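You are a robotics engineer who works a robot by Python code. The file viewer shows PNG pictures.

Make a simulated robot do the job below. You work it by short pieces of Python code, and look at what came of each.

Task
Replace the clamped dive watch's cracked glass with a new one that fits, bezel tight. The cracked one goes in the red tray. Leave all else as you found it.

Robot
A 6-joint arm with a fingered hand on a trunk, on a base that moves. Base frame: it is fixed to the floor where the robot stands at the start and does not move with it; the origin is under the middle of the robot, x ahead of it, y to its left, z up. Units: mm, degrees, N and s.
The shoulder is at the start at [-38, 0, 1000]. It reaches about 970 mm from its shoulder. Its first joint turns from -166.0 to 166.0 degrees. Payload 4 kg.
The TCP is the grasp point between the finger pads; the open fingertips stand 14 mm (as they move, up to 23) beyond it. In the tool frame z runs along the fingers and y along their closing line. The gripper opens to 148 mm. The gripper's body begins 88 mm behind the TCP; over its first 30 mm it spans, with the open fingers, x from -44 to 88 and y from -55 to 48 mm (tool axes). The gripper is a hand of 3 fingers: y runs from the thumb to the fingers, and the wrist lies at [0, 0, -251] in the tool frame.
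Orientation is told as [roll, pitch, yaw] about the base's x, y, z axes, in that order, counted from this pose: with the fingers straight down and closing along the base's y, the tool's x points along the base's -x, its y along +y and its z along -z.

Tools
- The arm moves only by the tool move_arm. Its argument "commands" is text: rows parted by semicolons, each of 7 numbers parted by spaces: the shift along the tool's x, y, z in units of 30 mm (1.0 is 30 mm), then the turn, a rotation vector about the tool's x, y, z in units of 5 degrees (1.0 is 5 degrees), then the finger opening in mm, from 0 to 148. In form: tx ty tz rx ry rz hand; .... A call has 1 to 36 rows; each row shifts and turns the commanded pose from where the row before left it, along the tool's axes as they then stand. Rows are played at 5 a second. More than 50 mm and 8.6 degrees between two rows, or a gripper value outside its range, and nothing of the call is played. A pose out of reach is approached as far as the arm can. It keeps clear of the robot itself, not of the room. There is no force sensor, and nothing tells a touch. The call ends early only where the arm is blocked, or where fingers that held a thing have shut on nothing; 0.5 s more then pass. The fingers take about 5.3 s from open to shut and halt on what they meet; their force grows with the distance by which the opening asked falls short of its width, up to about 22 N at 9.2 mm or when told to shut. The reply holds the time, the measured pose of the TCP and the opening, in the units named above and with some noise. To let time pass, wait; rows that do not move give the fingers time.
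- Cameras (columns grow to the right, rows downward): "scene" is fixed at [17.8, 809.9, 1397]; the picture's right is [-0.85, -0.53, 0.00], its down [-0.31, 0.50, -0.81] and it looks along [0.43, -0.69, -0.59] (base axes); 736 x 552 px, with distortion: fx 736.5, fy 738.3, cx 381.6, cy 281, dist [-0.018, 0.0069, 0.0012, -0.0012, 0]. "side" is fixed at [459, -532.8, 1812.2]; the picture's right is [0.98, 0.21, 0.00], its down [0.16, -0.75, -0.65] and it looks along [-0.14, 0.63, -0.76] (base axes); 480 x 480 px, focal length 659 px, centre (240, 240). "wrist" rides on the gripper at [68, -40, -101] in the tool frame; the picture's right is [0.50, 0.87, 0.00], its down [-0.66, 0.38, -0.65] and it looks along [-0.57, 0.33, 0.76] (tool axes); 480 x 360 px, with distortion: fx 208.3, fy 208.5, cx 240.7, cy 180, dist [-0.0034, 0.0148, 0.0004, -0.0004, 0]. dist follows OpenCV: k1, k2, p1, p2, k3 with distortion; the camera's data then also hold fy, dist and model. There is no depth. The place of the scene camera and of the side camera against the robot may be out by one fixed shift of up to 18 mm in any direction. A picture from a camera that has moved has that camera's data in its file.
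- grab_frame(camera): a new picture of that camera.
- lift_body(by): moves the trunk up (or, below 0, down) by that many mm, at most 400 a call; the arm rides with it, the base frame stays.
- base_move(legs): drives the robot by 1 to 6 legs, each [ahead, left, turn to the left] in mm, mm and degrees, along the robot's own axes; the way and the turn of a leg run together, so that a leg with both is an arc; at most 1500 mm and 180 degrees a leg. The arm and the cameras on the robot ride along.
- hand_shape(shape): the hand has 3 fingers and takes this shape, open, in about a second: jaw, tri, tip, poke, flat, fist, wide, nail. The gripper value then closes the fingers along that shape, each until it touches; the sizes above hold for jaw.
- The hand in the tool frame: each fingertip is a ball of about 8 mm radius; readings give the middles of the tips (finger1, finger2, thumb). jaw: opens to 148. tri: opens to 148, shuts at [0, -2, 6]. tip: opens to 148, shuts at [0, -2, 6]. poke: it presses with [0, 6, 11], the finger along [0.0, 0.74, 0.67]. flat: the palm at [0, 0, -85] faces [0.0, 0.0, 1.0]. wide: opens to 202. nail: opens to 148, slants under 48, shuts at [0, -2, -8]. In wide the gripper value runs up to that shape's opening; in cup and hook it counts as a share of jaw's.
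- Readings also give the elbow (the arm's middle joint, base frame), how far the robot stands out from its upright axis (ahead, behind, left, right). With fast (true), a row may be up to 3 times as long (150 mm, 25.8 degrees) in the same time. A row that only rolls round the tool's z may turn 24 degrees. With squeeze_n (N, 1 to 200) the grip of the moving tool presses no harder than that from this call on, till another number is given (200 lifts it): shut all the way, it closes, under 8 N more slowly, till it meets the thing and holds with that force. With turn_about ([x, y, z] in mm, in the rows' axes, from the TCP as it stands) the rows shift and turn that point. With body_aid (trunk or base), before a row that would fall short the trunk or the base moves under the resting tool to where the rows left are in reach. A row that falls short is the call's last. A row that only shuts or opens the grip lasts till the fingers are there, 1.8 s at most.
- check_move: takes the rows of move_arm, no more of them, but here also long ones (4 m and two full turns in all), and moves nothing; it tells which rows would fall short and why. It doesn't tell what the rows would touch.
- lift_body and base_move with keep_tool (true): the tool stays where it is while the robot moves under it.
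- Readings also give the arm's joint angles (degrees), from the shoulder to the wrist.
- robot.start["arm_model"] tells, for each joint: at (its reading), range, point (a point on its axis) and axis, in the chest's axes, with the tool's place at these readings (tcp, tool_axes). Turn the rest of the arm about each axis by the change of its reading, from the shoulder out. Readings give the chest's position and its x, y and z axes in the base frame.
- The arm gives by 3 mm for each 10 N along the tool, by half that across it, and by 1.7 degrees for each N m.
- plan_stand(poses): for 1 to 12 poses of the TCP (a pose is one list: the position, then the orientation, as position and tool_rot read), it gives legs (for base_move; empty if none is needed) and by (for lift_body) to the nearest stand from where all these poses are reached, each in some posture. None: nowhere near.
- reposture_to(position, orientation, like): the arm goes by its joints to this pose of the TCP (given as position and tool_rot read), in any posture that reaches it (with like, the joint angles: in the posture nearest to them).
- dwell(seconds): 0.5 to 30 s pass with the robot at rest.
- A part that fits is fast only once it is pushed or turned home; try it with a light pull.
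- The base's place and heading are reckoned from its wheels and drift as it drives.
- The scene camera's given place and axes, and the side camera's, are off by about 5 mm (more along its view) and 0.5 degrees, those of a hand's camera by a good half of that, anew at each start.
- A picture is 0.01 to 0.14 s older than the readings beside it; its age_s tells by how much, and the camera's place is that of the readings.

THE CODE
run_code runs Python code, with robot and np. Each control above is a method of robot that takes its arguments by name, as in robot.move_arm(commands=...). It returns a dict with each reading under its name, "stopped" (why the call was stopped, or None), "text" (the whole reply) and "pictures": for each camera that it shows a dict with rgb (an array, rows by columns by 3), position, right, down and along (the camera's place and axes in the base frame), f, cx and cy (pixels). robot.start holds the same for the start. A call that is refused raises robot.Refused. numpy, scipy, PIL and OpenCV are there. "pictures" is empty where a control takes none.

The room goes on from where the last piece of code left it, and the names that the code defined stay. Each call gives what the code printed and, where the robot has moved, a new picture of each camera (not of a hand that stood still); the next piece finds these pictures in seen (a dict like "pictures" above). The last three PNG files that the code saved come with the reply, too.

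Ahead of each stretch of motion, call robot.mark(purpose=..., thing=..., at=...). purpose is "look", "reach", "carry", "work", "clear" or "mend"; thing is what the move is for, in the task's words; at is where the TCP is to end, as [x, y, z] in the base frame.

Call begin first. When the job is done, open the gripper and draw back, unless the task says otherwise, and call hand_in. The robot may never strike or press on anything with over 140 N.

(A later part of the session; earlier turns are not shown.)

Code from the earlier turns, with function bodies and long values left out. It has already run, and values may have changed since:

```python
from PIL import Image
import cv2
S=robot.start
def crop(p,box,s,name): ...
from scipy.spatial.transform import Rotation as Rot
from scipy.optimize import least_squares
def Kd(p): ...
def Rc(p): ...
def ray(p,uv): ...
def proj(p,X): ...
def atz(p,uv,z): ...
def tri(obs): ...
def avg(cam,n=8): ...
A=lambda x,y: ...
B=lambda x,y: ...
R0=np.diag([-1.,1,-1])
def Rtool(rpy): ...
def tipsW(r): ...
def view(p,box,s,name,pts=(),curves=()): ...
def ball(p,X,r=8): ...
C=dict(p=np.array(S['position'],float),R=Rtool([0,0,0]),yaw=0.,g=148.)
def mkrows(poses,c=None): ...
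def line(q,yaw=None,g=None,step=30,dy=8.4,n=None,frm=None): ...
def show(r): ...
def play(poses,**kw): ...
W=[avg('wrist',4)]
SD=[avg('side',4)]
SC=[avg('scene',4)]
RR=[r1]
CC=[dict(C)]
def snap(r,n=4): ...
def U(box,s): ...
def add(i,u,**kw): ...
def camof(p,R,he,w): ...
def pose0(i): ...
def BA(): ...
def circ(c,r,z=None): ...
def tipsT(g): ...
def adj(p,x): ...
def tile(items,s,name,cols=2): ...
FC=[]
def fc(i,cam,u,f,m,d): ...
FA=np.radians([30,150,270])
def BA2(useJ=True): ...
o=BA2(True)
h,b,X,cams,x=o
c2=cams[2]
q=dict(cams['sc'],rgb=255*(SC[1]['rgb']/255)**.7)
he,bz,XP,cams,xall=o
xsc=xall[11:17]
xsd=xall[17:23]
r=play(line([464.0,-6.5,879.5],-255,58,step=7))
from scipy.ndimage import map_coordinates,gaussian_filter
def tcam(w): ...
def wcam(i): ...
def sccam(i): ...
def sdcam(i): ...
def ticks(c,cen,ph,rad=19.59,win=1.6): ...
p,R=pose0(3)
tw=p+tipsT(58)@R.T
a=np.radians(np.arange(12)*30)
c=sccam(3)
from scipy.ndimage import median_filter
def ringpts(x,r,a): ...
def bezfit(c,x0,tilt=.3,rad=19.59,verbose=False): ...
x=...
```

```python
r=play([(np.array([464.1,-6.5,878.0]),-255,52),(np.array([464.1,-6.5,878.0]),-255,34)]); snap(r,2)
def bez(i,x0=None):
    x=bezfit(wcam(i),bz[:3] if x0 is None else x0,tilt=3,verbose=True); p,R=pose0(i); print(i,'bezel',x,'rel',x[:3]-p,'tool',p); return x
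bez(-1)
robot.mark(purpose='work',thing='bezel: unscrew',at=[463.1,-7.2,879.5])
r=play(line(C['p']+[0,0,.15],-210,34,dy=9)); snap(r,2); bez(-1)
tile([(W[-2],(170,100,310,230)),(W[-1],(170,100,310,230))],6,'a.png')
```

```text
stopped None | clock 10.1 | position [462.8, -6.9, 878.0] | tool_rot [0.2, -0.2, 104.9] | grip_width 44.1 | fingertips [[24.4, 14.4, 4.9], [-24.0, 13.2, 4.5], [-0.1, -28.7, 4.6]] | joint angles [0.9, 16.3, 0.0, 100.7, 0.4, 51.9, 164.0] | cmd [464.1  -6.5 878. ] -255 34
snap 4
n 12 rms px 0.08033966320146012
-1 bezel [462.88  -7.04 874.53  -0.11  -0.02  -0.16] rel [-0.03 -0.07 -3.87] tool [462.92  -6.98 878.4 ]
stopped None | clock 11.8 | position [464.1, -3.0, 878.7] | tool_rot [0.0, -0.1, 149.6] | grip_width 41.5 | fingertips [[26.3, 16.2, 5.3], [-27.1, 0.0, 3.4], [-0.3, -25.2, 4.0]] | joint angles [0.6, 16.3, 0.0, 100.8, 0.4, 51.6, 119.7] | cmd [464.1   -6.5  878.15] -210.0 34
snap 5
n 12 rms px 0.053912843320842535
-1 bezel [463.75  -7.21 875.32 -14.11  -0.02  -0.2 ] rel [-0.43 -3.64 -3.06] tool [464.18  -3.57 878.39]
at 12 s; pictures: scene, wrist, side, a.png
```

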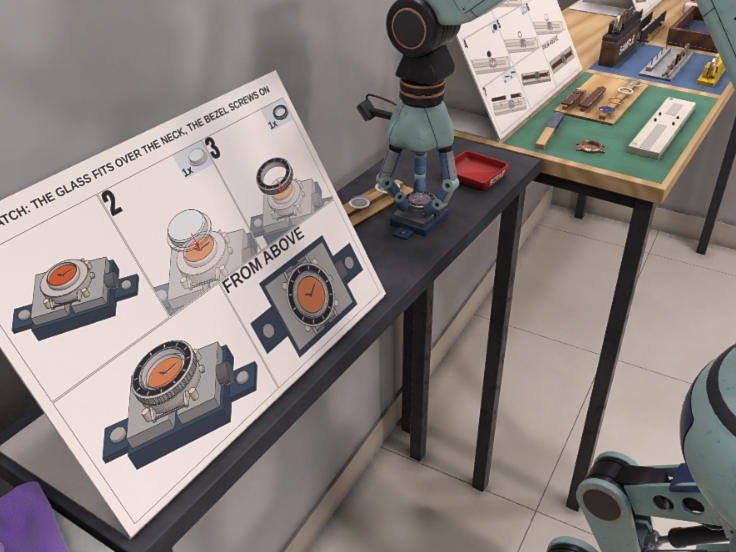

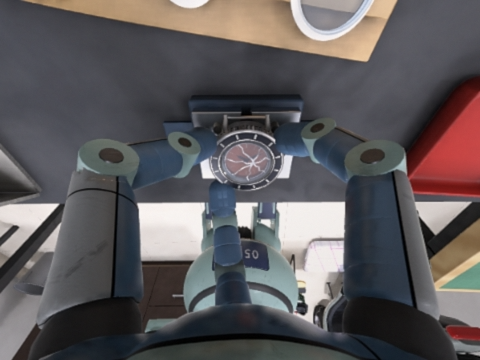

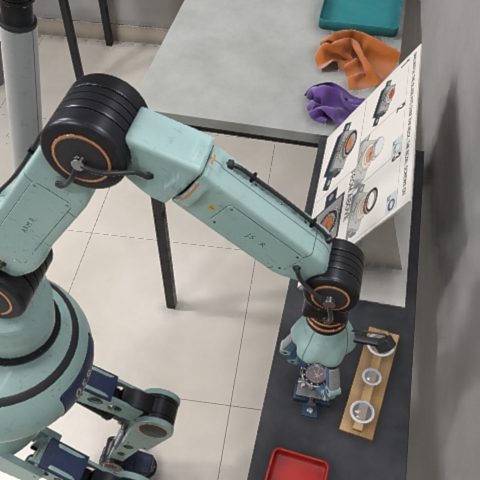

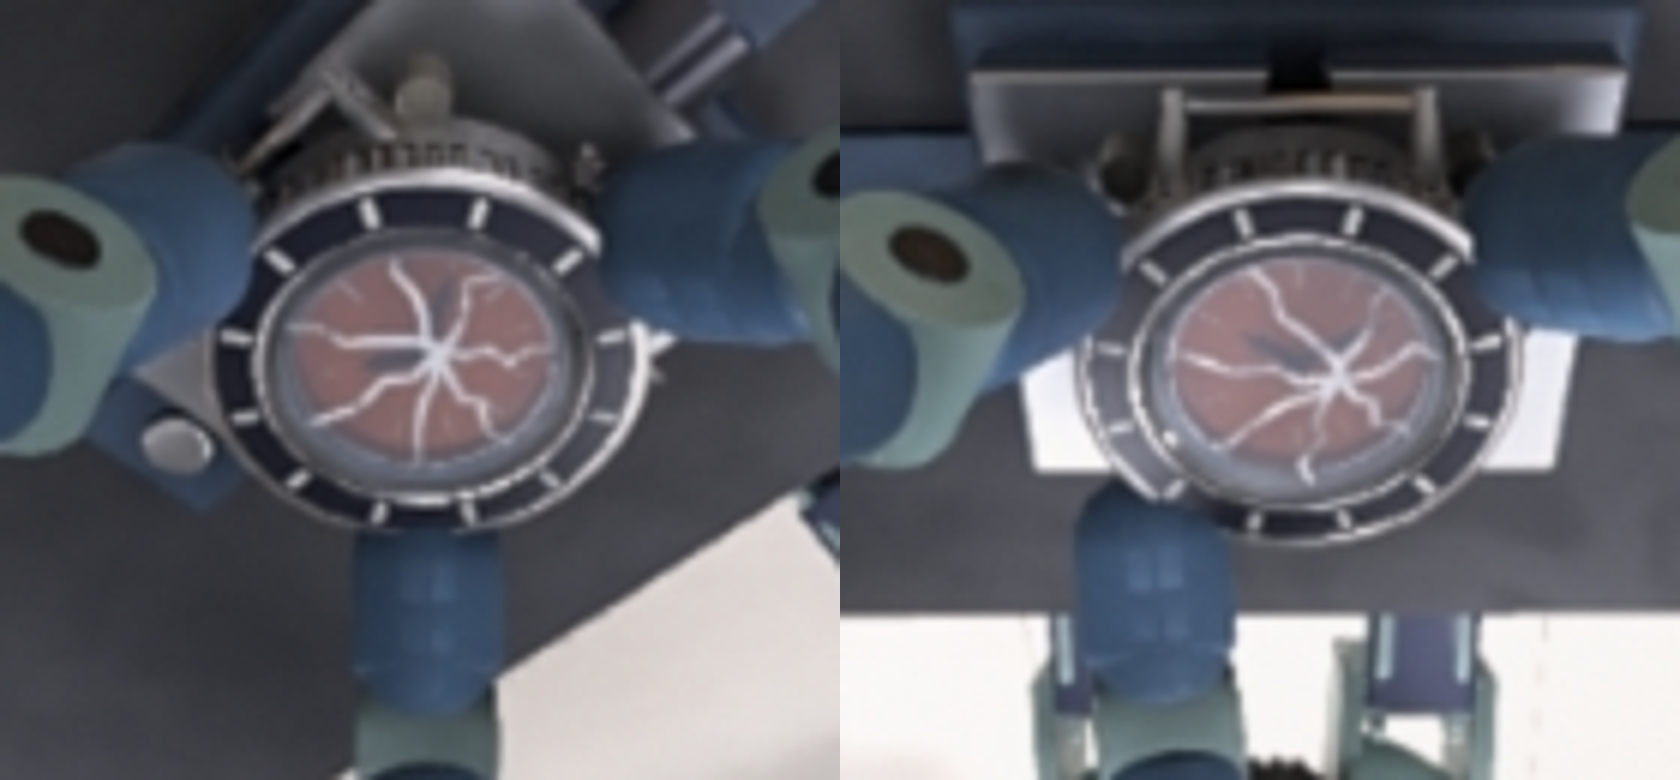

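```python
def gam(p,g=.65): return dict(p,rgb=255*(np.clip(p['rgb'],0,255)/255)**g)
SC[5]=avg('scene',10); SD[5]=avg('side',10); W[5]=avg('wrist',8)
tw=tipsW(RR[5]); print(tw-[463.1,-7.2,0])
c=gam(sccam(5)); view(c,(380,170,460,240),16,'a.png',[],[ball(c,t) for t in tw])
c=gam(wcam(5)); view(c,(190,100,310,210),12,'b.png',[],[ball(c,t) for t in tw])
c=gam(wcam(3)); view(c,(185,95,295,165),12,'c.png')
```

```text
[[ 15.48 -23.08 873.35]
 [-22.38  17.92 875.35]
 [ 13.49  26.09 874.7 ]]
at 12 s; pictures: a.png, b.png, c.png
```

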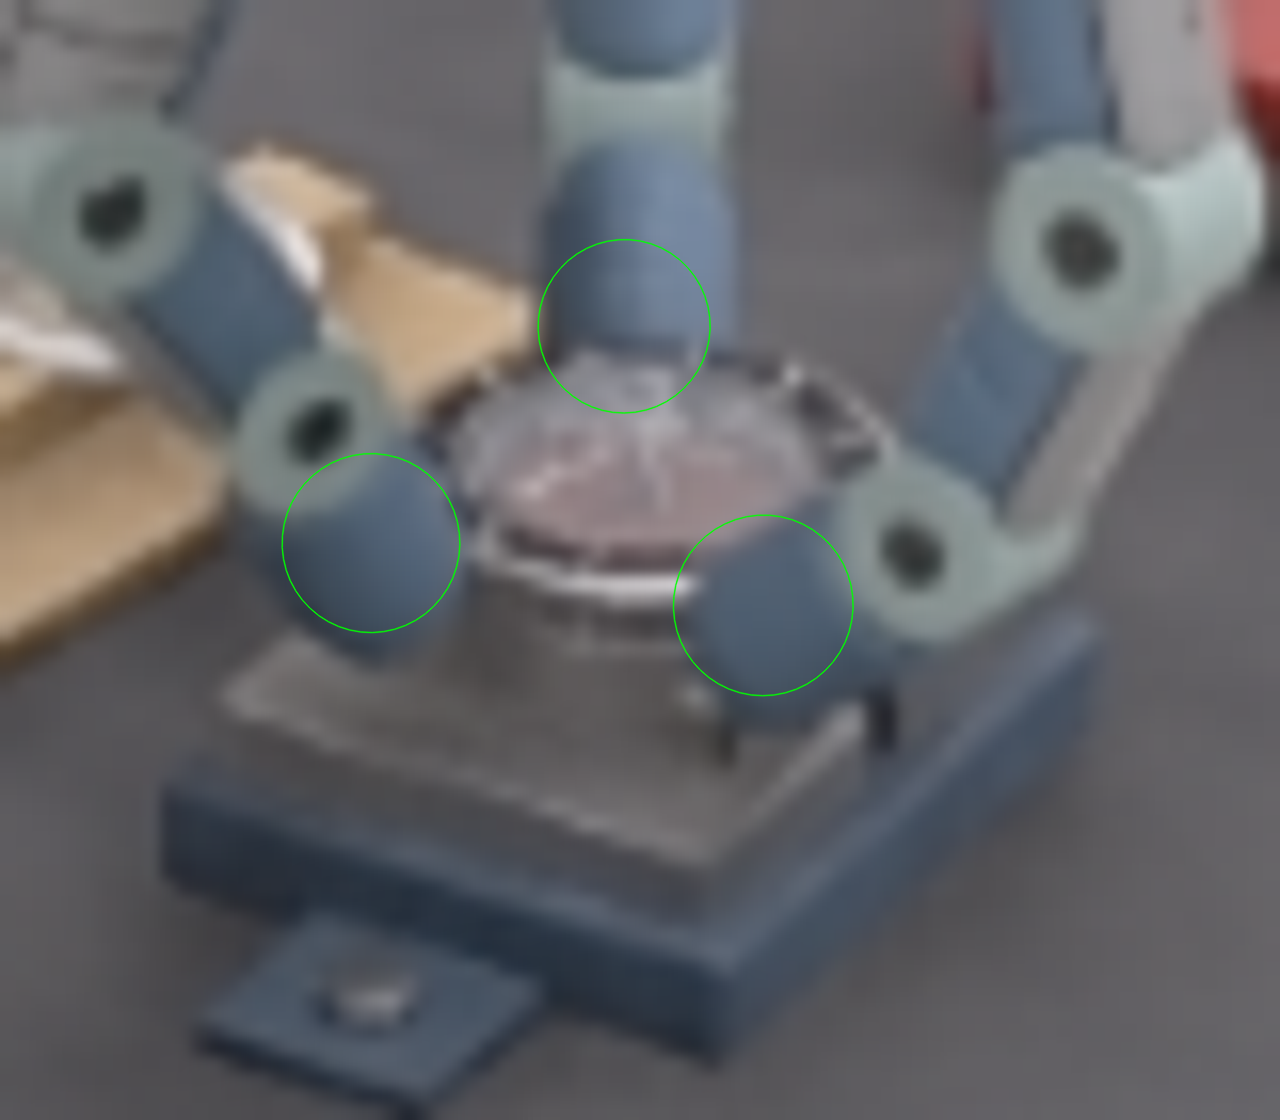

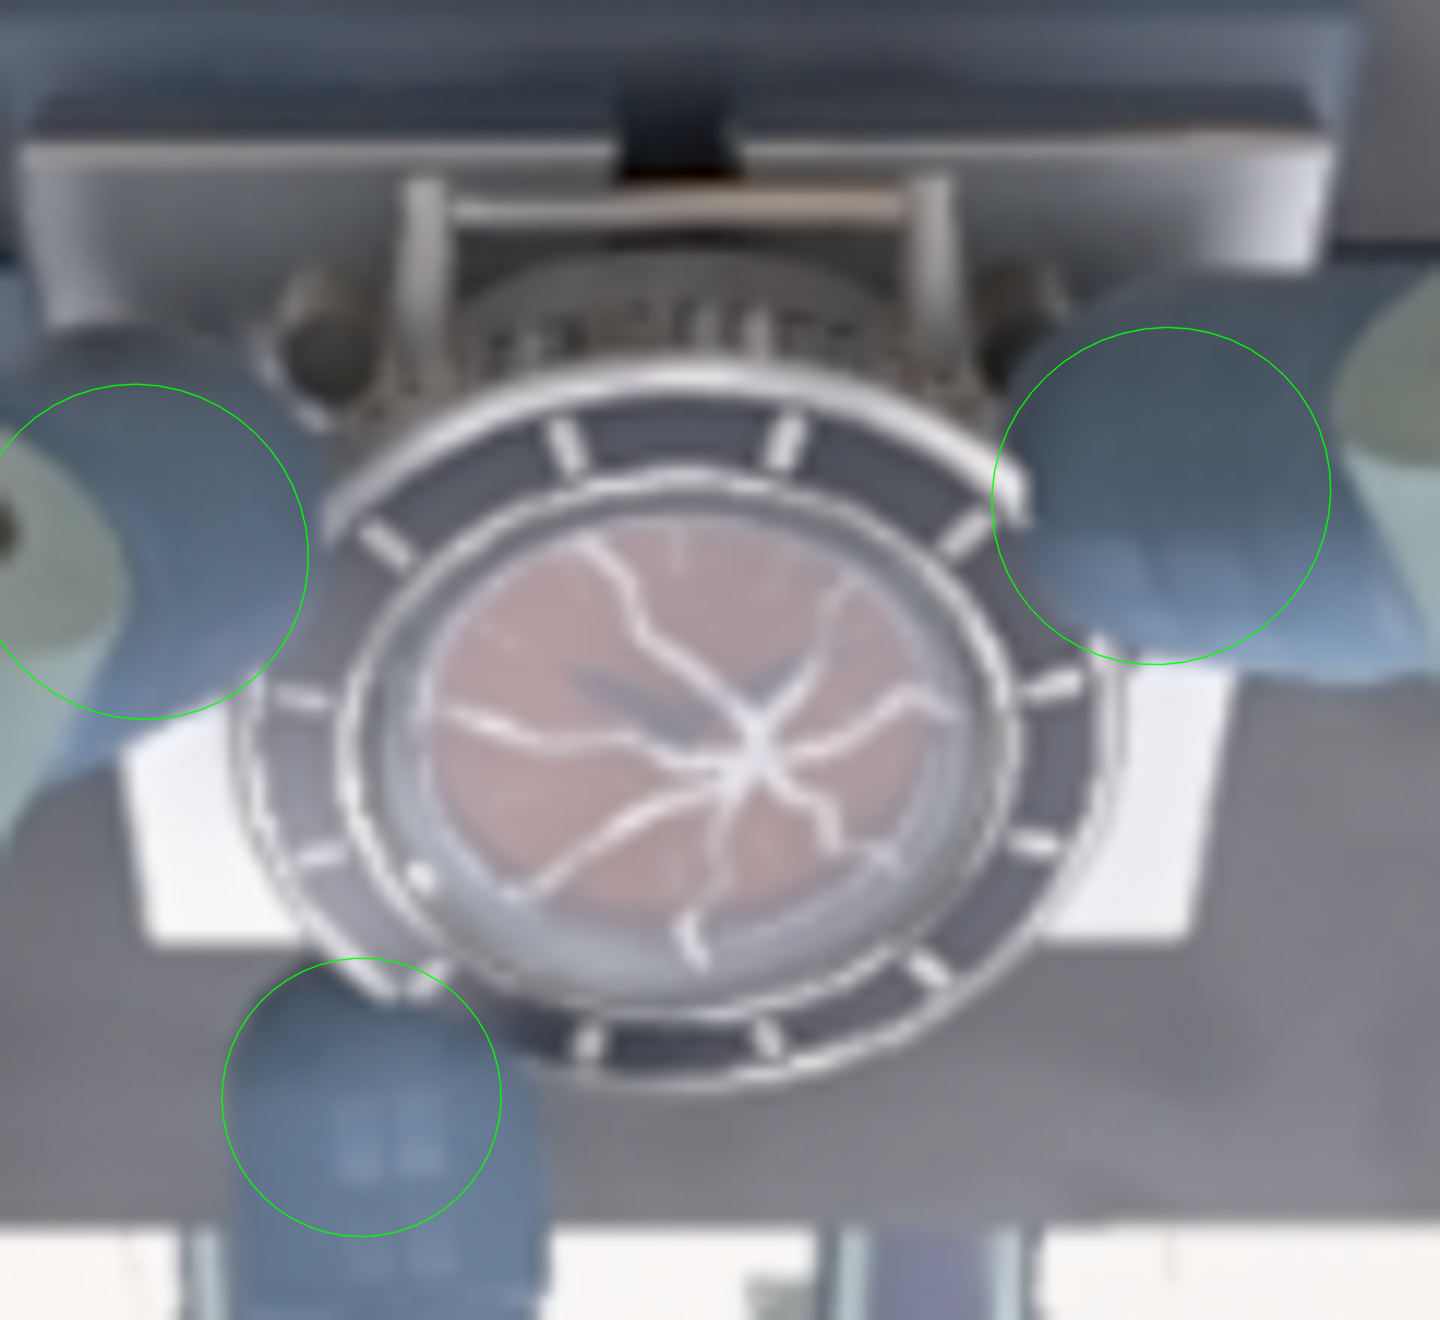

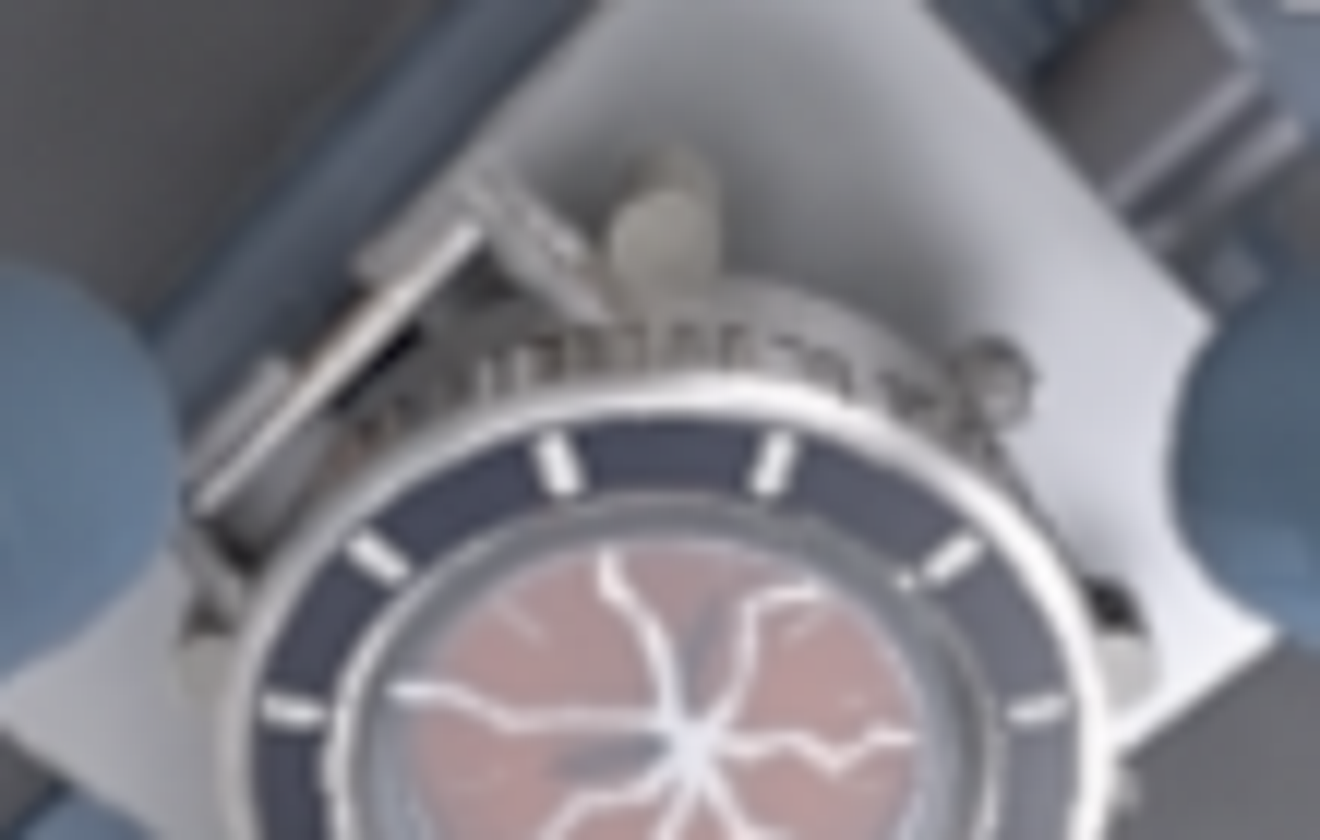

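```python
def fixcam(i,obs):
    c=wcam(i); s=least_squares(lambda x:np.r_[x/[2,2,2,.15,.15,.15],np.ravel([(proj(adj(c,x),XP[k])[0]-u)/.3 for k,u in obs.items()])],np.zeros(6)); print(s.x,s.fun[6:]); return adj(c,s.x)
a5=U((190,100),12);a3=U((185,95),12)
c5=fixcam(5,dict(ppp=a5(18,143),ppm=a5(1336,140),pmp=a5(148,946),pmm=a5(1190,940),crack=a5(755,752)))
c3=adj(wcam(3),np.array([-.1,-.5,-.6,0,0,0]))
for n,a,b in [('bar+',(452,210),(197,505)),('bar-',(905,203),(480,235)),('lugtip',(930,175),(490,175))]: X,e=tri([(c5,a5(*a)),(c3,a3(*b))]);print(n,X-[463.1,-7.2,0],e)
for uv in [(600,315),(540,255)]:
    oo,rr=ray(c3,a3(*uv)); print(oo+rr*(-7.2-12-oo[1])/rr[1]-[463.1,-7.2,0])
print(bezfit(c5,bz[:3]))
rows=[]
for c in (c3,wcam(4),c5):
    x=bezfit(c,bz[:3]); az=np.degrees(np.arctan2(*(c['position']-x[:3])[1::-1])); a0=round((az-15-x[3])/30)*30+15+x[3]
    zz,aa=np.meshgrid(np.arange(0,-14,-.1),np.radians(np.arange(-50,50,.1)+a0),indexing='ij')
    uv=proj(c,np.c_[x[0]+23.2*np.cos(aa).ravel(),x[1]+23.2*np.sin(aa).ravel(),x[2]+zz.ravel()])
    rows.append(map_coordinates(c['rgb'].mean(2),[uv[:,1],uv[:,0]],order=3).reshape(zz.shape))
    v=rows[-1][30:65].mean(0); v=v-gaussian_filter(v,40); t=np.radians(np.arange(-50,50,.1))
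    F=[(n,np.sum(v*np.exp(1j*n*t))) for n in range(40,130,2)]; print([(n,round(abs(f)),round(np.angle(f,deg=True))) for n,f in sorted(F,key=lambda a:-abs(a[1]))[:3]])
Image.fromarray(np.clip(np.vstack(rows)*2.2,0,255).astype(np.uint8)).save('a.png')
```

```text
[-1.16 -0.04 -0.57 -0.12 -0.    0.01] [ 0.42  1.04  1.39 -1.09  0.04 -0.86 -1.16 -1.05 -0.94  1.6 ]
bar+ [ 24.46  11.04 861.8 ] [np.float64(0.01068091356212102), np.float64(0.01068091356226322)]
bar- [ 24.19 -11.02 861.66] [np.float64(0.42543616535905204), np.float64(0.42543616535894596)]
lugtip [ 24.91 -12.59 859.1 ] [np.float64(0.0345446217978349), np.float64(0.03454462179776501)]
[ 16.62 -12.   861.67]
[ 20.82 -12.   861.16]
[462.76  -7.25 874.51 -14.1   -0.01  -0.19]
[(62, 2363, -23), (60, 2200, -23), (68, 1851, 53)]
[(60, 2977, -16), (62, 2572, -8), (68, 1776, 64)]
[(54, 2141, 166), (56, 1834, 172), (52, 1539, 157)]
at 12 s; pictures: a.png
```

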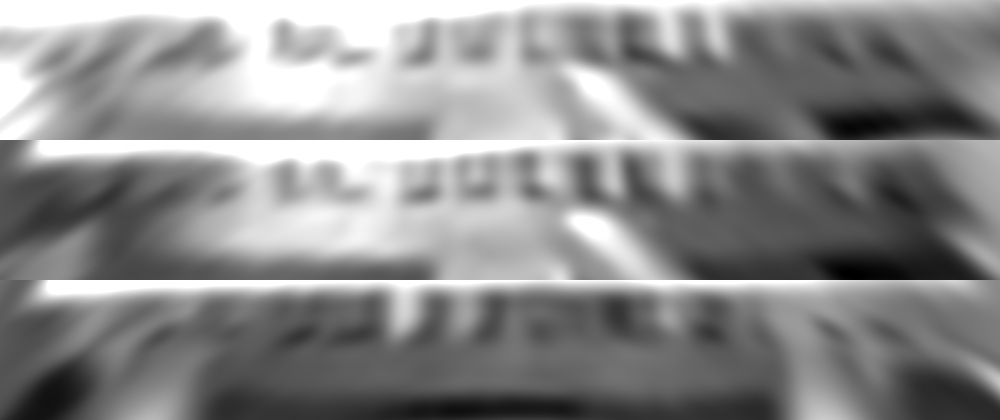

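```python
WC=np.array([463.1,-7.2,0])
def fing(i):
    p,R=pose0(i); T=np.array(RR[i]['fingertips']); t=p+T@R.T-WC
    print('tips ang',np.degrees(np.arctan2(t[:,1],t[:,0])),'r',np.hypot(t[:,0],t[:,1]),'z',t[:,2],'side',-T[:,0]*np.sin(FA)+T[:,1]*np.cos(FA))
fing(4);fing(5)
r=play(line(C['p']+[0,0,.05],-198,34,dy=6)); snap(r,2); bez(-1); fing(-1)
tile([(W[-2],(170,100,310,230)),(W[-1],(170,100,310,230))],6,'a.png')
```

```text
tips ang [-106.16  133.68   15.66] r [28.16 27.69 28.57] z [873.48 874.   873.72] side [ 0.27  0.57 -0.1 ]
tips ang [-56.57 142.18  62.05] r [28.32 28.24 28.91] z [873.06 875.01 874.39] side [ 0.88 13.55 -0.3 ]
stopped None | clock 12.7 | position [462.6, -6.5, 880.2] | tool_rot [0.0, 0.2, 161.9] | grip_width 43.0 | fingertips [[28.6, 5.0, 3.7], [-14.9, 23.0, 3.4], [-0.1, -26.5, 5.5]] | joint angles [0.7, 16.1, 0.0, 101.1, 0.1, 51.4, 107.4] | cmd [464.1  -6.5 878.2] -198.0 34
snap 6
n 12 rms px 0.08954888232616508
-1 bezel [463.93  -8.52 875.99  13.57   0.22   0.04] rel [ 1.61 -1.35 -4.11] tool [462.32  -7.17 880.1 ]
tips ang [ -28.71 -142.09   73.72] r [28.34 27.99 26.3 ] z [876.45 876.68 874.59] side [ -9.97 -12.47  -0.1 ]
at 13 s; pictures: scene, wrist, side, a.png
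```

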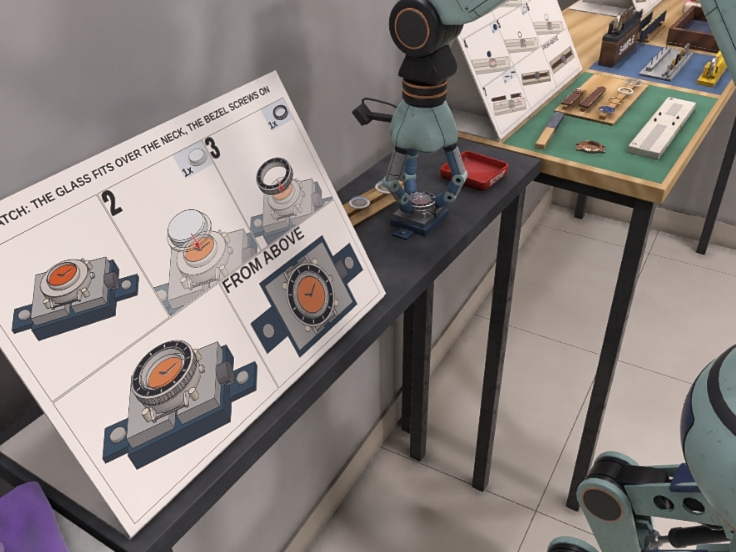

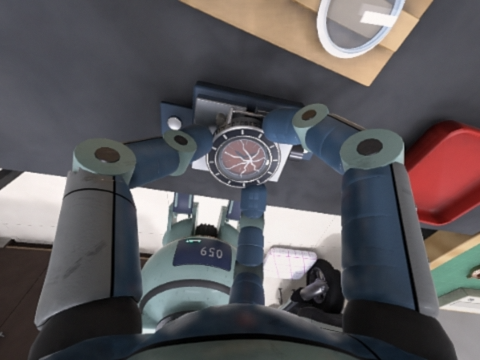

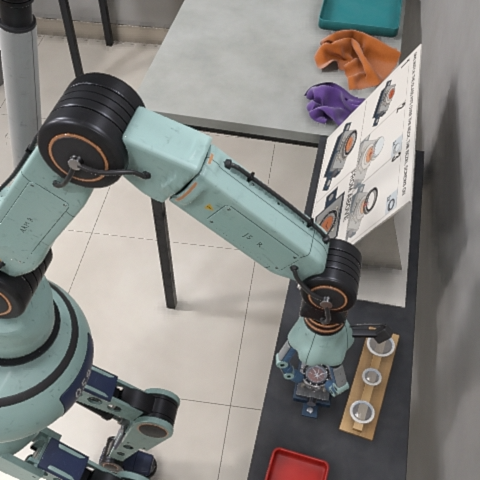

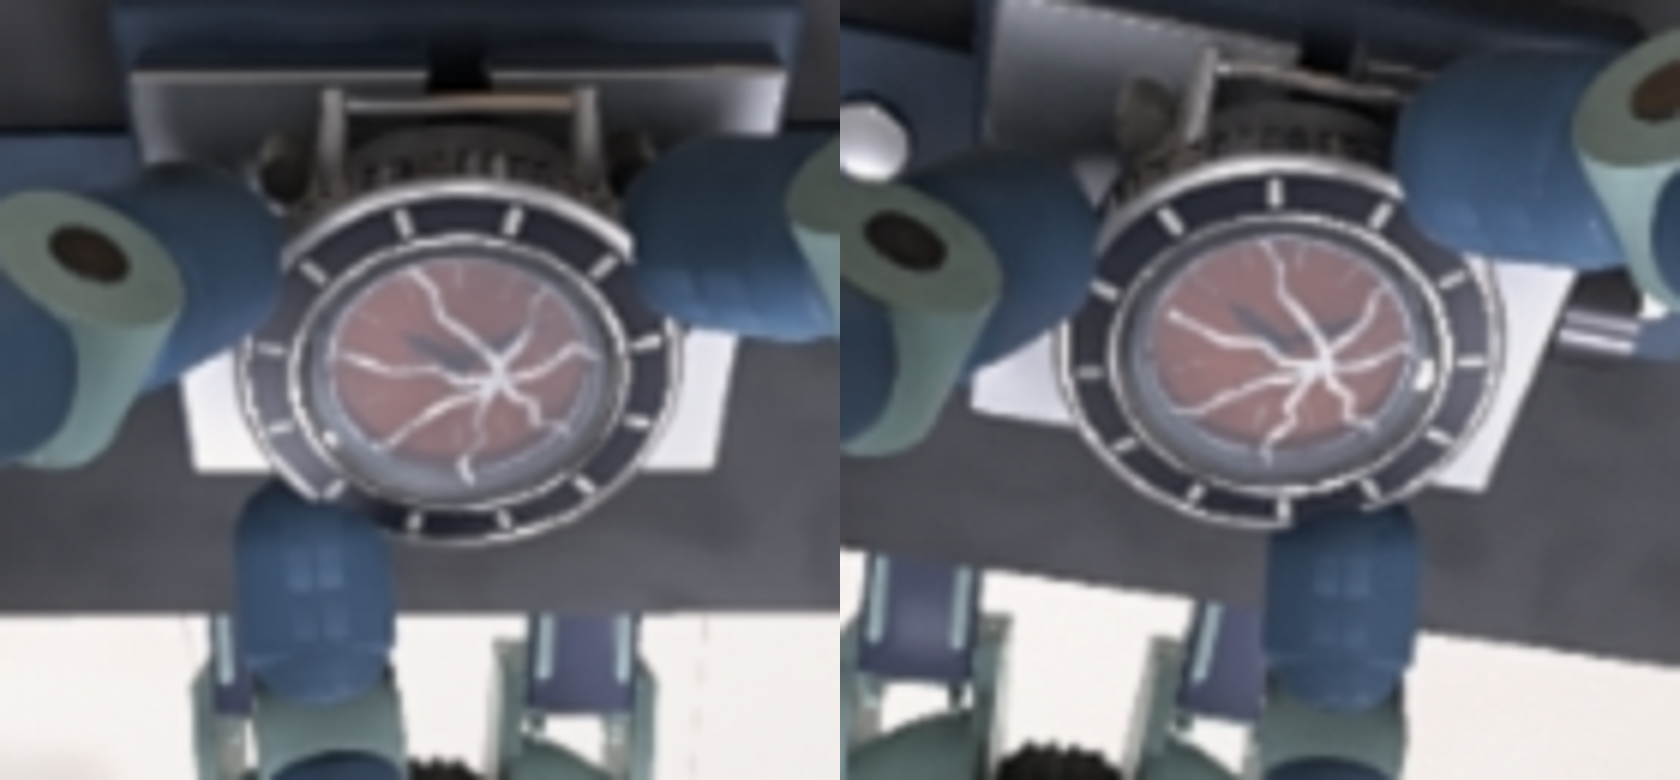

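```python
def ortho(c,cen,z,half=14,res=.2,ang=0):
    t=np.arange(-half,half+1e-6,res); X,Y=np.meshgrid(t,t); a=np.radians(ang)
    uv=proj(c,np.c_[cen[0]+(X*np.cos(a)-Y*np.sin(a)).ravel(),cen[1]+(X*np.sin(a)+Y*np.cos(a)).ravel(),np.full(X.size,z)])
    return np.stack([map_coordinates(c['rgb'][...,k],[uv[:,1],uv[:,0]],order=3).reshape(X.shape) for k in range(3)],-1)
def crackimg(c,x):
    I=ortho(c,x,x[2]+1.2)[...,2]; I=np.clip(I-median_filter(I,15),0,None); t=np.arange(-70,71)*.2; m=np.hypot(*np.meshgrid(t,t))<10
    return gaussian_filter(I*m,2).astype(np.float32)
x3=bezfit(wcam(3),bz[:3]); T0=crackimg(wcam(3),x3)
def rise(i):
    c=wcam(i); x=bezfit(c,bz[:3]); I=crackimg(c,x)
    cc=cv2.matchTemplate(I,T0[30:-30,30:-30],cv2.TM_CCOEFF_NORMED); j=np.unravel_index(cc.argmax(),cc.shape)
    M=np.array([[1,0,j[1]-30],[0,1,j[0]-30]],np.float32); q,M=cv2.findTransformECC(T0,I,M,cv2.MOTION_EUCLIDEAN)
    d=(M@[70,70,1]-70)*.2; v=c['position']-x[:3]; e=v[:2]/np.linalg.norm(v[:2])
    print(i,'rise %.2f side %.2f glassrot %.1f q %.2f phase %.1f'%(d@e*v[2]/np.linalg.norm(v[:2]),d[0]*-e[1]+d[1]*e[0],np.degrees(np.arctan2(M[1,0],M[0,0])),q,x[3]))
for i in range(1,7): rise(i)
robot.mark(purpose='mend',thing='bezel: ease the skewed grip',at=[463.1,-7.2,881])
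q=np.array([464.1,-6.5,879.8])
r=play([(C['p'],-198,54),(q,-198,54),(q,-198,30)],squeeze_n=8); snap(r,2); bez(-1); fing(-1); rise(-1)
tile([(W[-2],(170,100,310,230)),(W[-1],(170,100,310,230))],6,'a.png')
```

```text
1 rise -0.09 side -0.15 glassrot 0.2 q 0.91 phase -0.0
2 rise 0.14 side 0.02 glassrot 0.1 q 0.94 phase -0.1
3 rise 0.00 side 0.00 glassrot -0.0 q 1.00 phase -0.1
4 rise 0.14 side 0.08 glassrot 0.0 q 0.95 phase -0.1
5 rise 0.02 side -0.04 glassrot 0.5 q 0.91 phase -14.1
6 rise 0.08 side -0.14 glassrot 0.3 q 0.92 phase 13.6
stopped None | clock 14.8 | position [463.2, -6.7, 880.4] | tool_rot [0.0, 0.1, 161.9] | grip_width 42.9 | fingertips [[25.2, 14.3, 6.2], [-23.8, 15.2, 5.6], [0.2, -28.2, 5.1]] | joint angles [0.8, 16.1, 0.0, 100.9, 0.2, 51.6, 107.1] | cmd [464.1  -6.5 879.8] -198 30
snap 7
n 12 rms px 0.0563338817814261
-1 bezel [462.26  -7.22 875.38   6.24   0.07   0.09] rel [-0.29  0.   -4.94] tool [462.54  -7.22 880.32]
tips ang [ -48.5  -165.75   72.57] r [28.62 28.78 28.01] z [874.15 874.69 875.22] side [-0.22 -1.26  0.2 ]
-1 rise 0.09 side -0.13 glassrot 0.3 q 0.93 phase 6.3
at 15 s; pictures: scene, wrist, side, a.png
```

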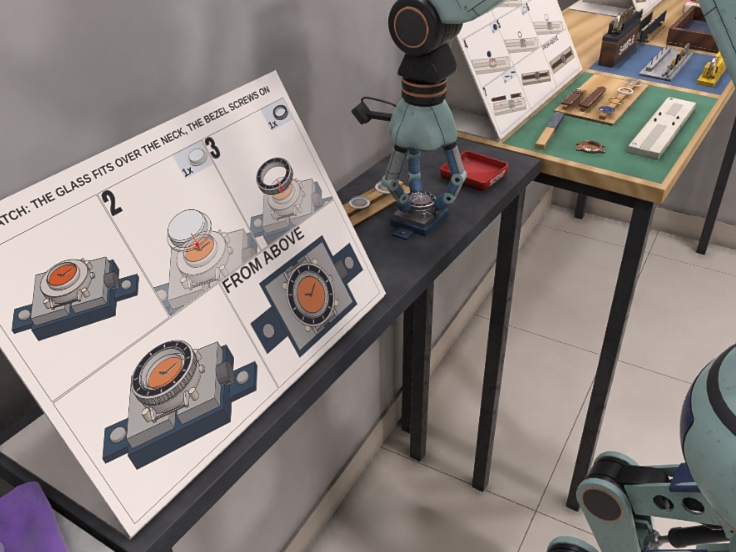

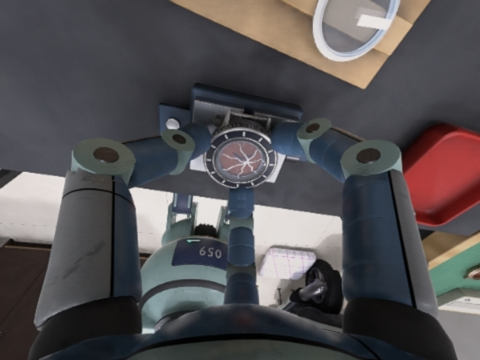

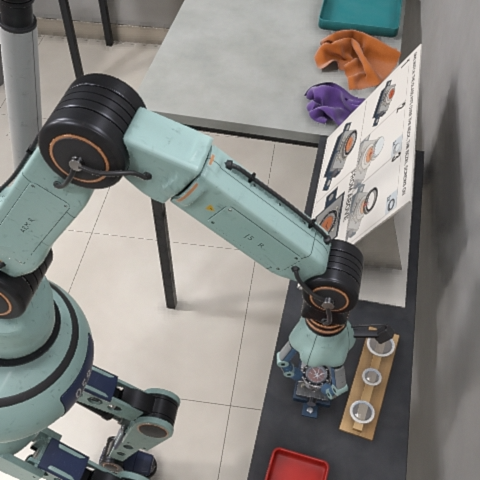

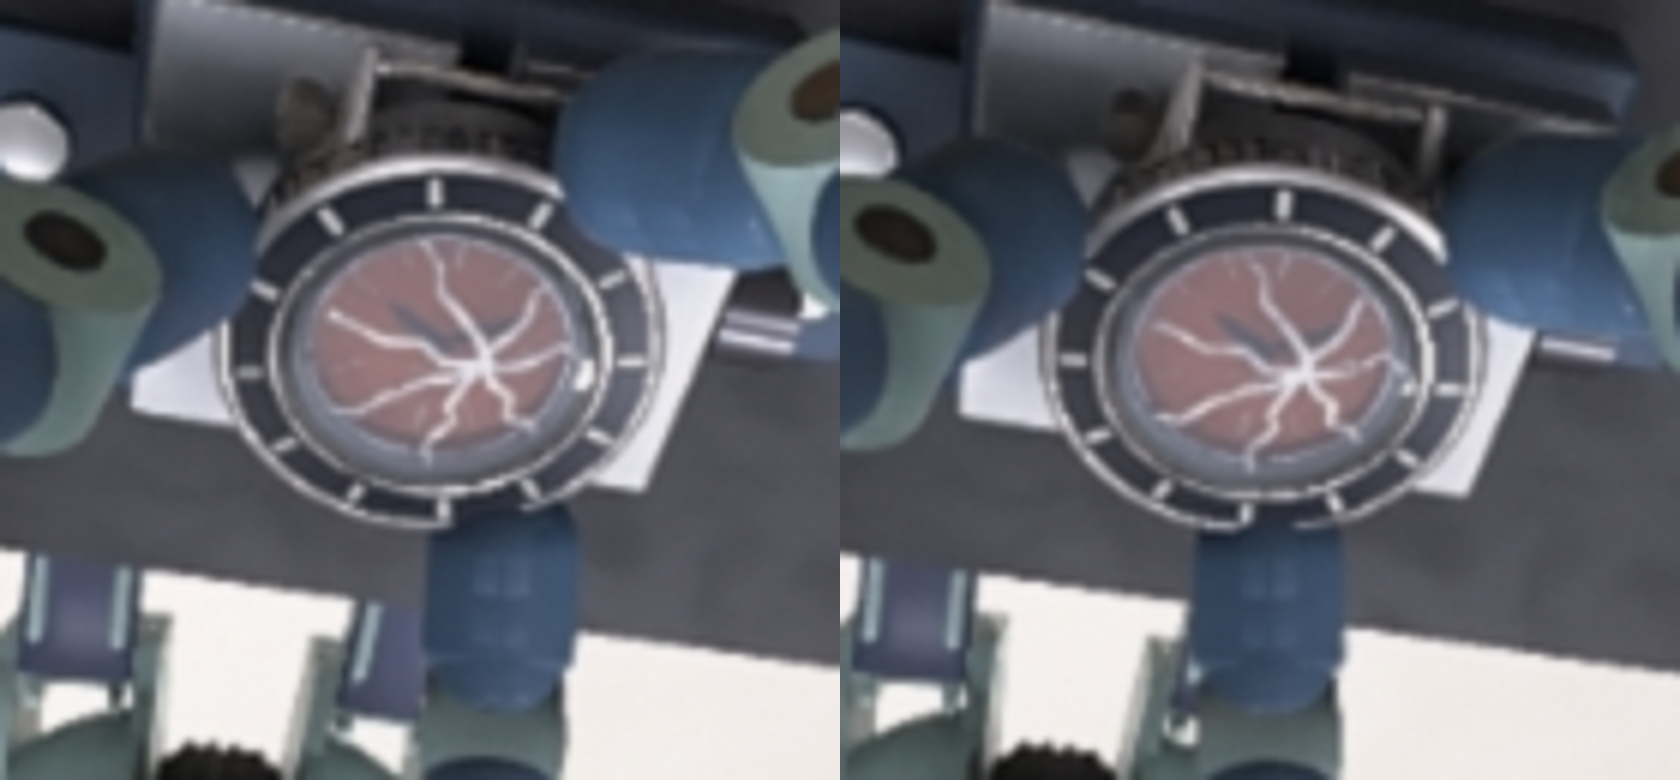

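```python
robot.mark(purpose='work',thing='bezel: unscrew',at=[463.1,-7.2,882])
r=play(line(C['p']+[0,0,.8],-160,30,dy=8)); snap(r,2); bez(-1); fing(-1); rise(-1)
tile([(W[-2],(170,100,310,230)),(W[-1],(170,100,310,230))],6,'a.png')
```

```text
stopped None | clock 16.8 | position [464.4, -5.9, 879.7] | tool_rot [0.0, -0.1, -160.1] | grip_width 43.1 | fingertips [[25.2, 14.3, 6.2], [-24.0, 14.1, 5.8], [0.2, -28.2, 5.1]] | joint angles [0.8, 16.1, 0.0, 100.7, 0.1, 51.9, 69.2] | cmd [464.1  -6.5 880.6] -160.0 30
snap 8
n 9 rms px 0.04907613256305401
-1 bezel [463.52  -6.12 874.61 -16.29   0.1    0.16] rel [-0.29  0.28 -5.3 ] tool [463.81  -6.4  879.91]
tips ang [  -7.89 -129.56  107.67] r [29.55 26.77 28.73] z [873.69 874.15 874.8 ] side [-0.22 -0.21  0.2 ]
-1 rise 0.09 side -0.22 glassrot 0.6 q 0.82 phase -16.3
at 17 s; pictures: scene, wrist, side, a.png
```

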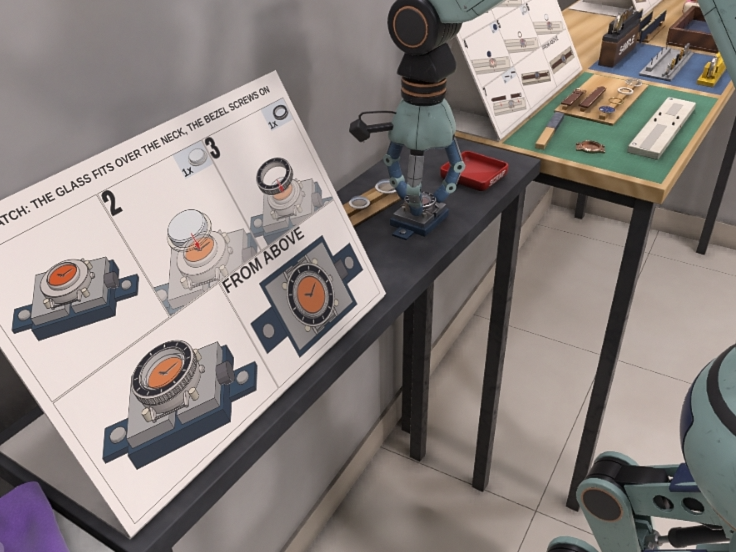

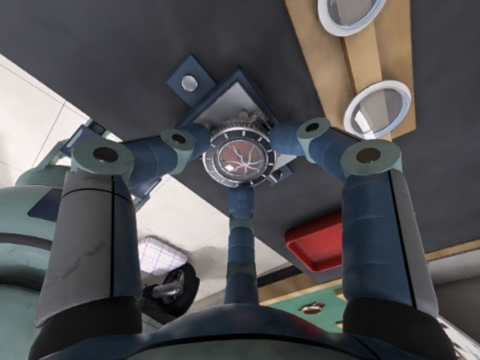

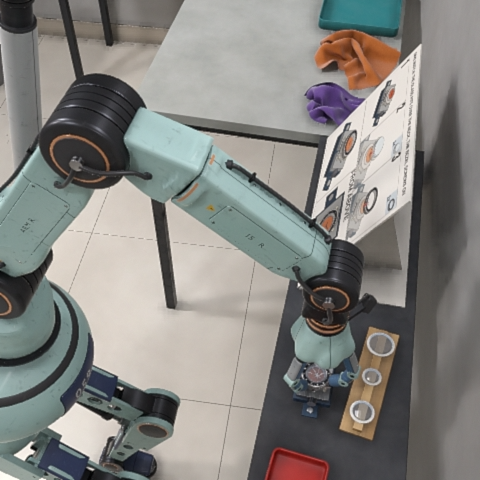

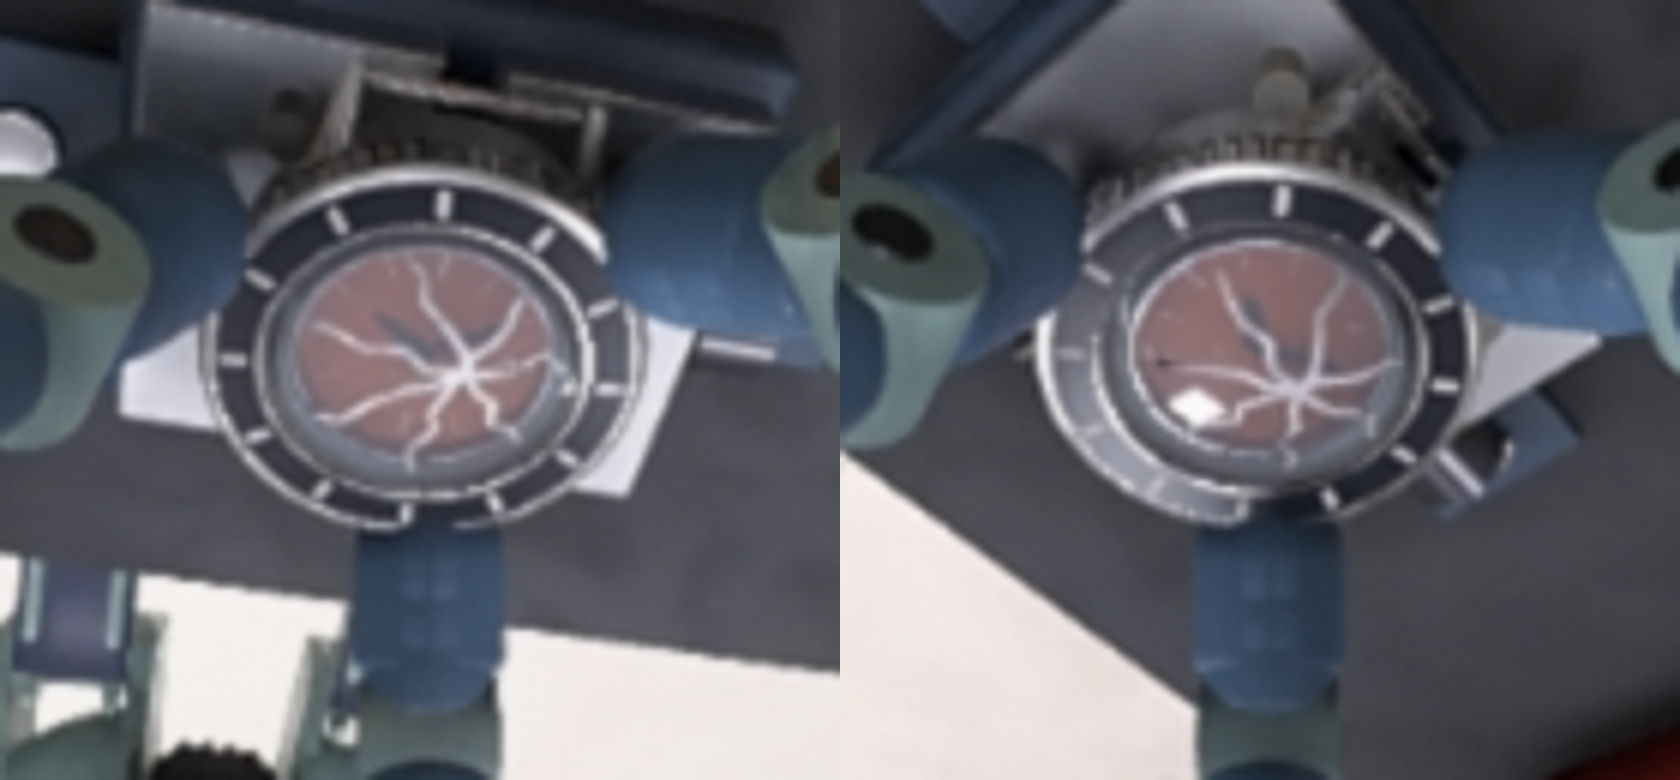

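```python
r=play(line(C['p']+[0,0,.1],-60,30,dy=14.5)); snap(r,2); bez(-1); fing(-1); rise(-1)
tile([(W[-2],(170,100,310,230)),(W[-1],(170,100,310,230))],6,'a.png')
```

```text
stopped None | clock 18.6 | position [463.9, -5.8, 881.1] | tool_rot [0.3, 0.1, -60.1] | grip_width 43.2 | fingertips [[25.4, 13.6, 5.0], [-24.1, 14.9, 5.1], [0.2, -28.2, 5.1]] | joint angles [0.9, 16.1, 0.0, 100.8, 0.4, 51.7, -31.0] | cmd [464.1  -6.5 880.7] -60.0 30
snap 9
n 12 rms px 0.07022119002538595
-1 bezel [463.    -6.35 875.91  -5.46  -0.     0.11] rel [-0.48 -0.09 -4.91] tool [463.49  -6.26 880.82]
tips ang [  90.95  -26.26 -151.8 ] r [29.75 28.25 27.39] z [875.89 875.73 875.65] side [-0.92 -0.85  0.2 ]
-1 rise -0.05 side 0.00 glassrot 0.3 q 0.94 phase -5.5
at 19 s; pictures: scene, wrist, side, a.png
```

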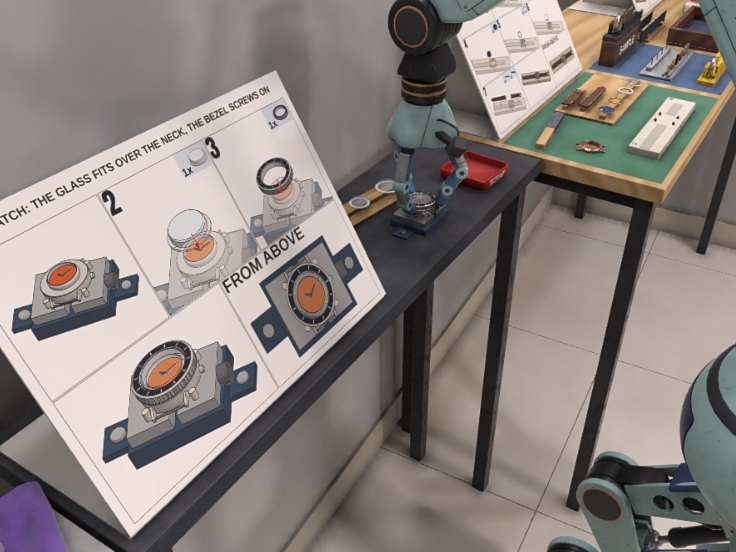

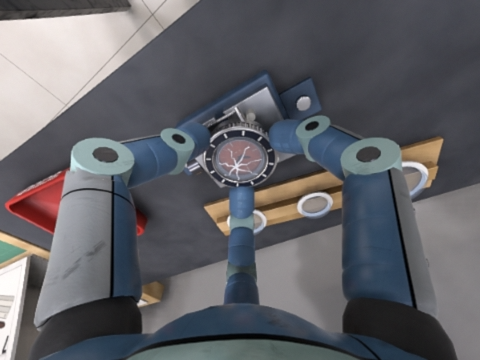

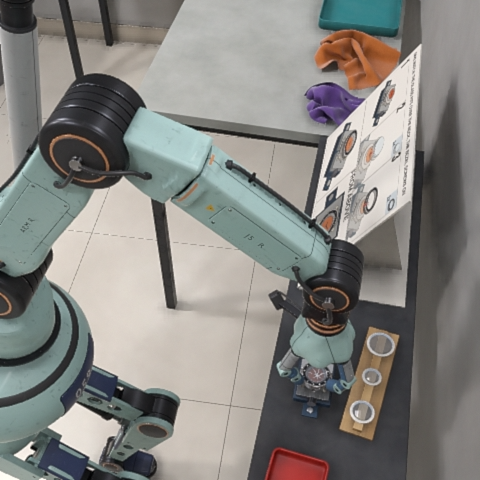

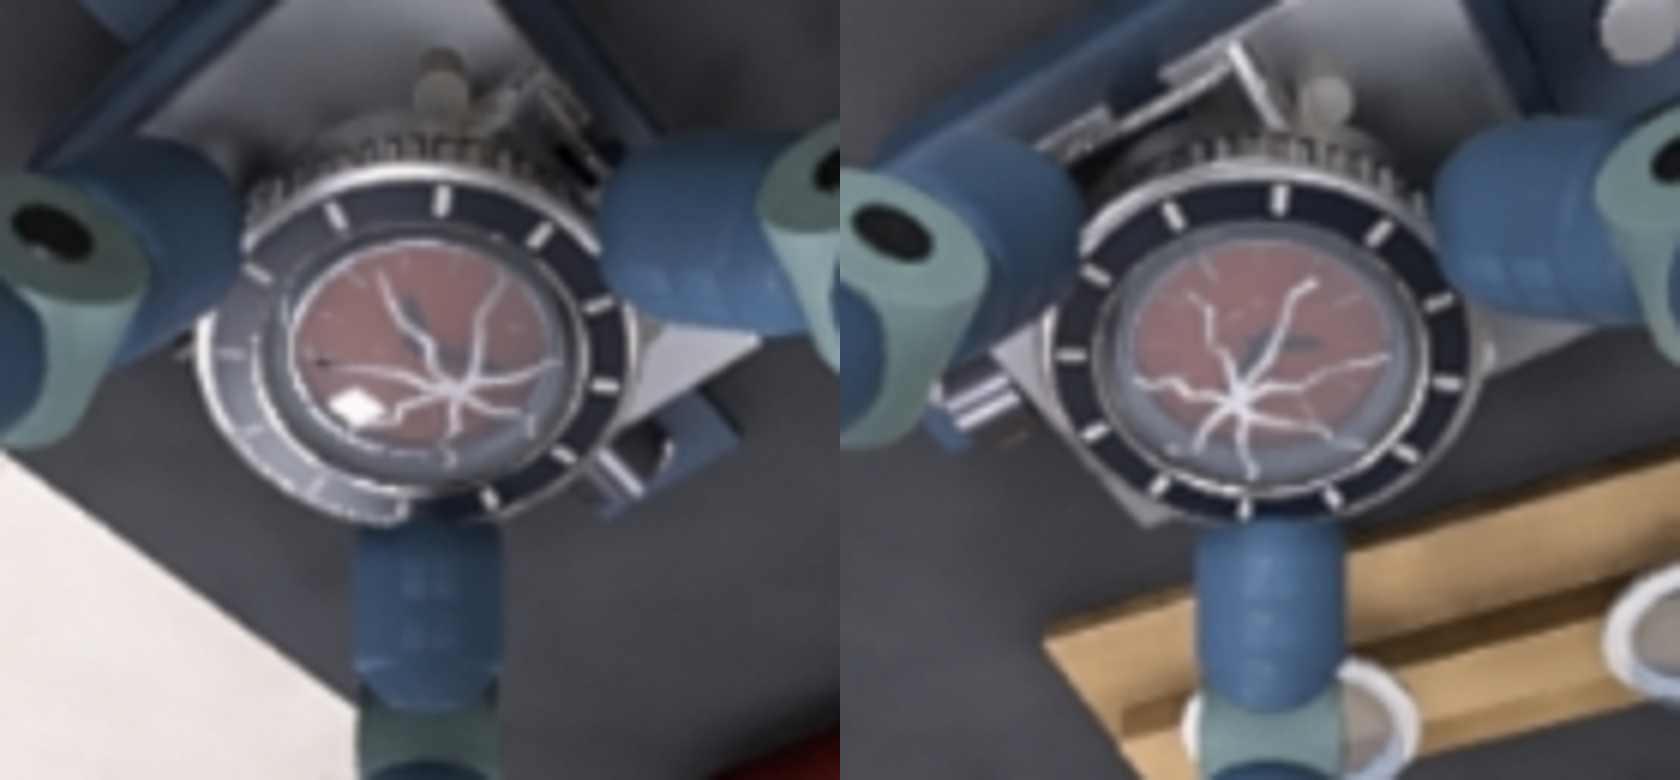

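```python
r=play(line(C['p']+[-.3,-.3,1.2],72,30,dy=14.7)); snap(r,2); bez(-1); fing(-1); rise(-1)
tile([(W[-2],(170,100,310,230)),(W[-1],(170,100,310,230))],6,'a.png')
```

```text
stopped None | clock 21.0 | position [463.9, -6.8, 880.3] | tool_rot [0.3, 0.0, 72.2] | grip_width 42.1 | fingertips [[24.7, 12.7, 6.1], [-24.9, 14.3, 6.1], [0.2, -28.2, 5.1]] | joint angles [0.9, 16.2, 0.0, 100.5, 0.4, 52.3, -163.3] | cmd [463.8  -6.8 881.9] 72.0 30
snap 10
n 12 rms px 0.07752383054839325
-1 bezel [463.22  -6.03 875.37   5.16  -0.02  -0.19] rel [-0.09  0.56 -5.67] tool [463.31  -6.6  881.04]
tips ang [-135.74  101.36  -17.  ] r [27.21 29.28 28.2 ] z [874.98 875.   875.84] side [-1.35  0.07  0.2 ]
-1 rise 0.55 side 0.10 glassrot 0.0 q 0.89 phase 5.2
at 21 s; pictures: scene, wrist, side, a.png
```

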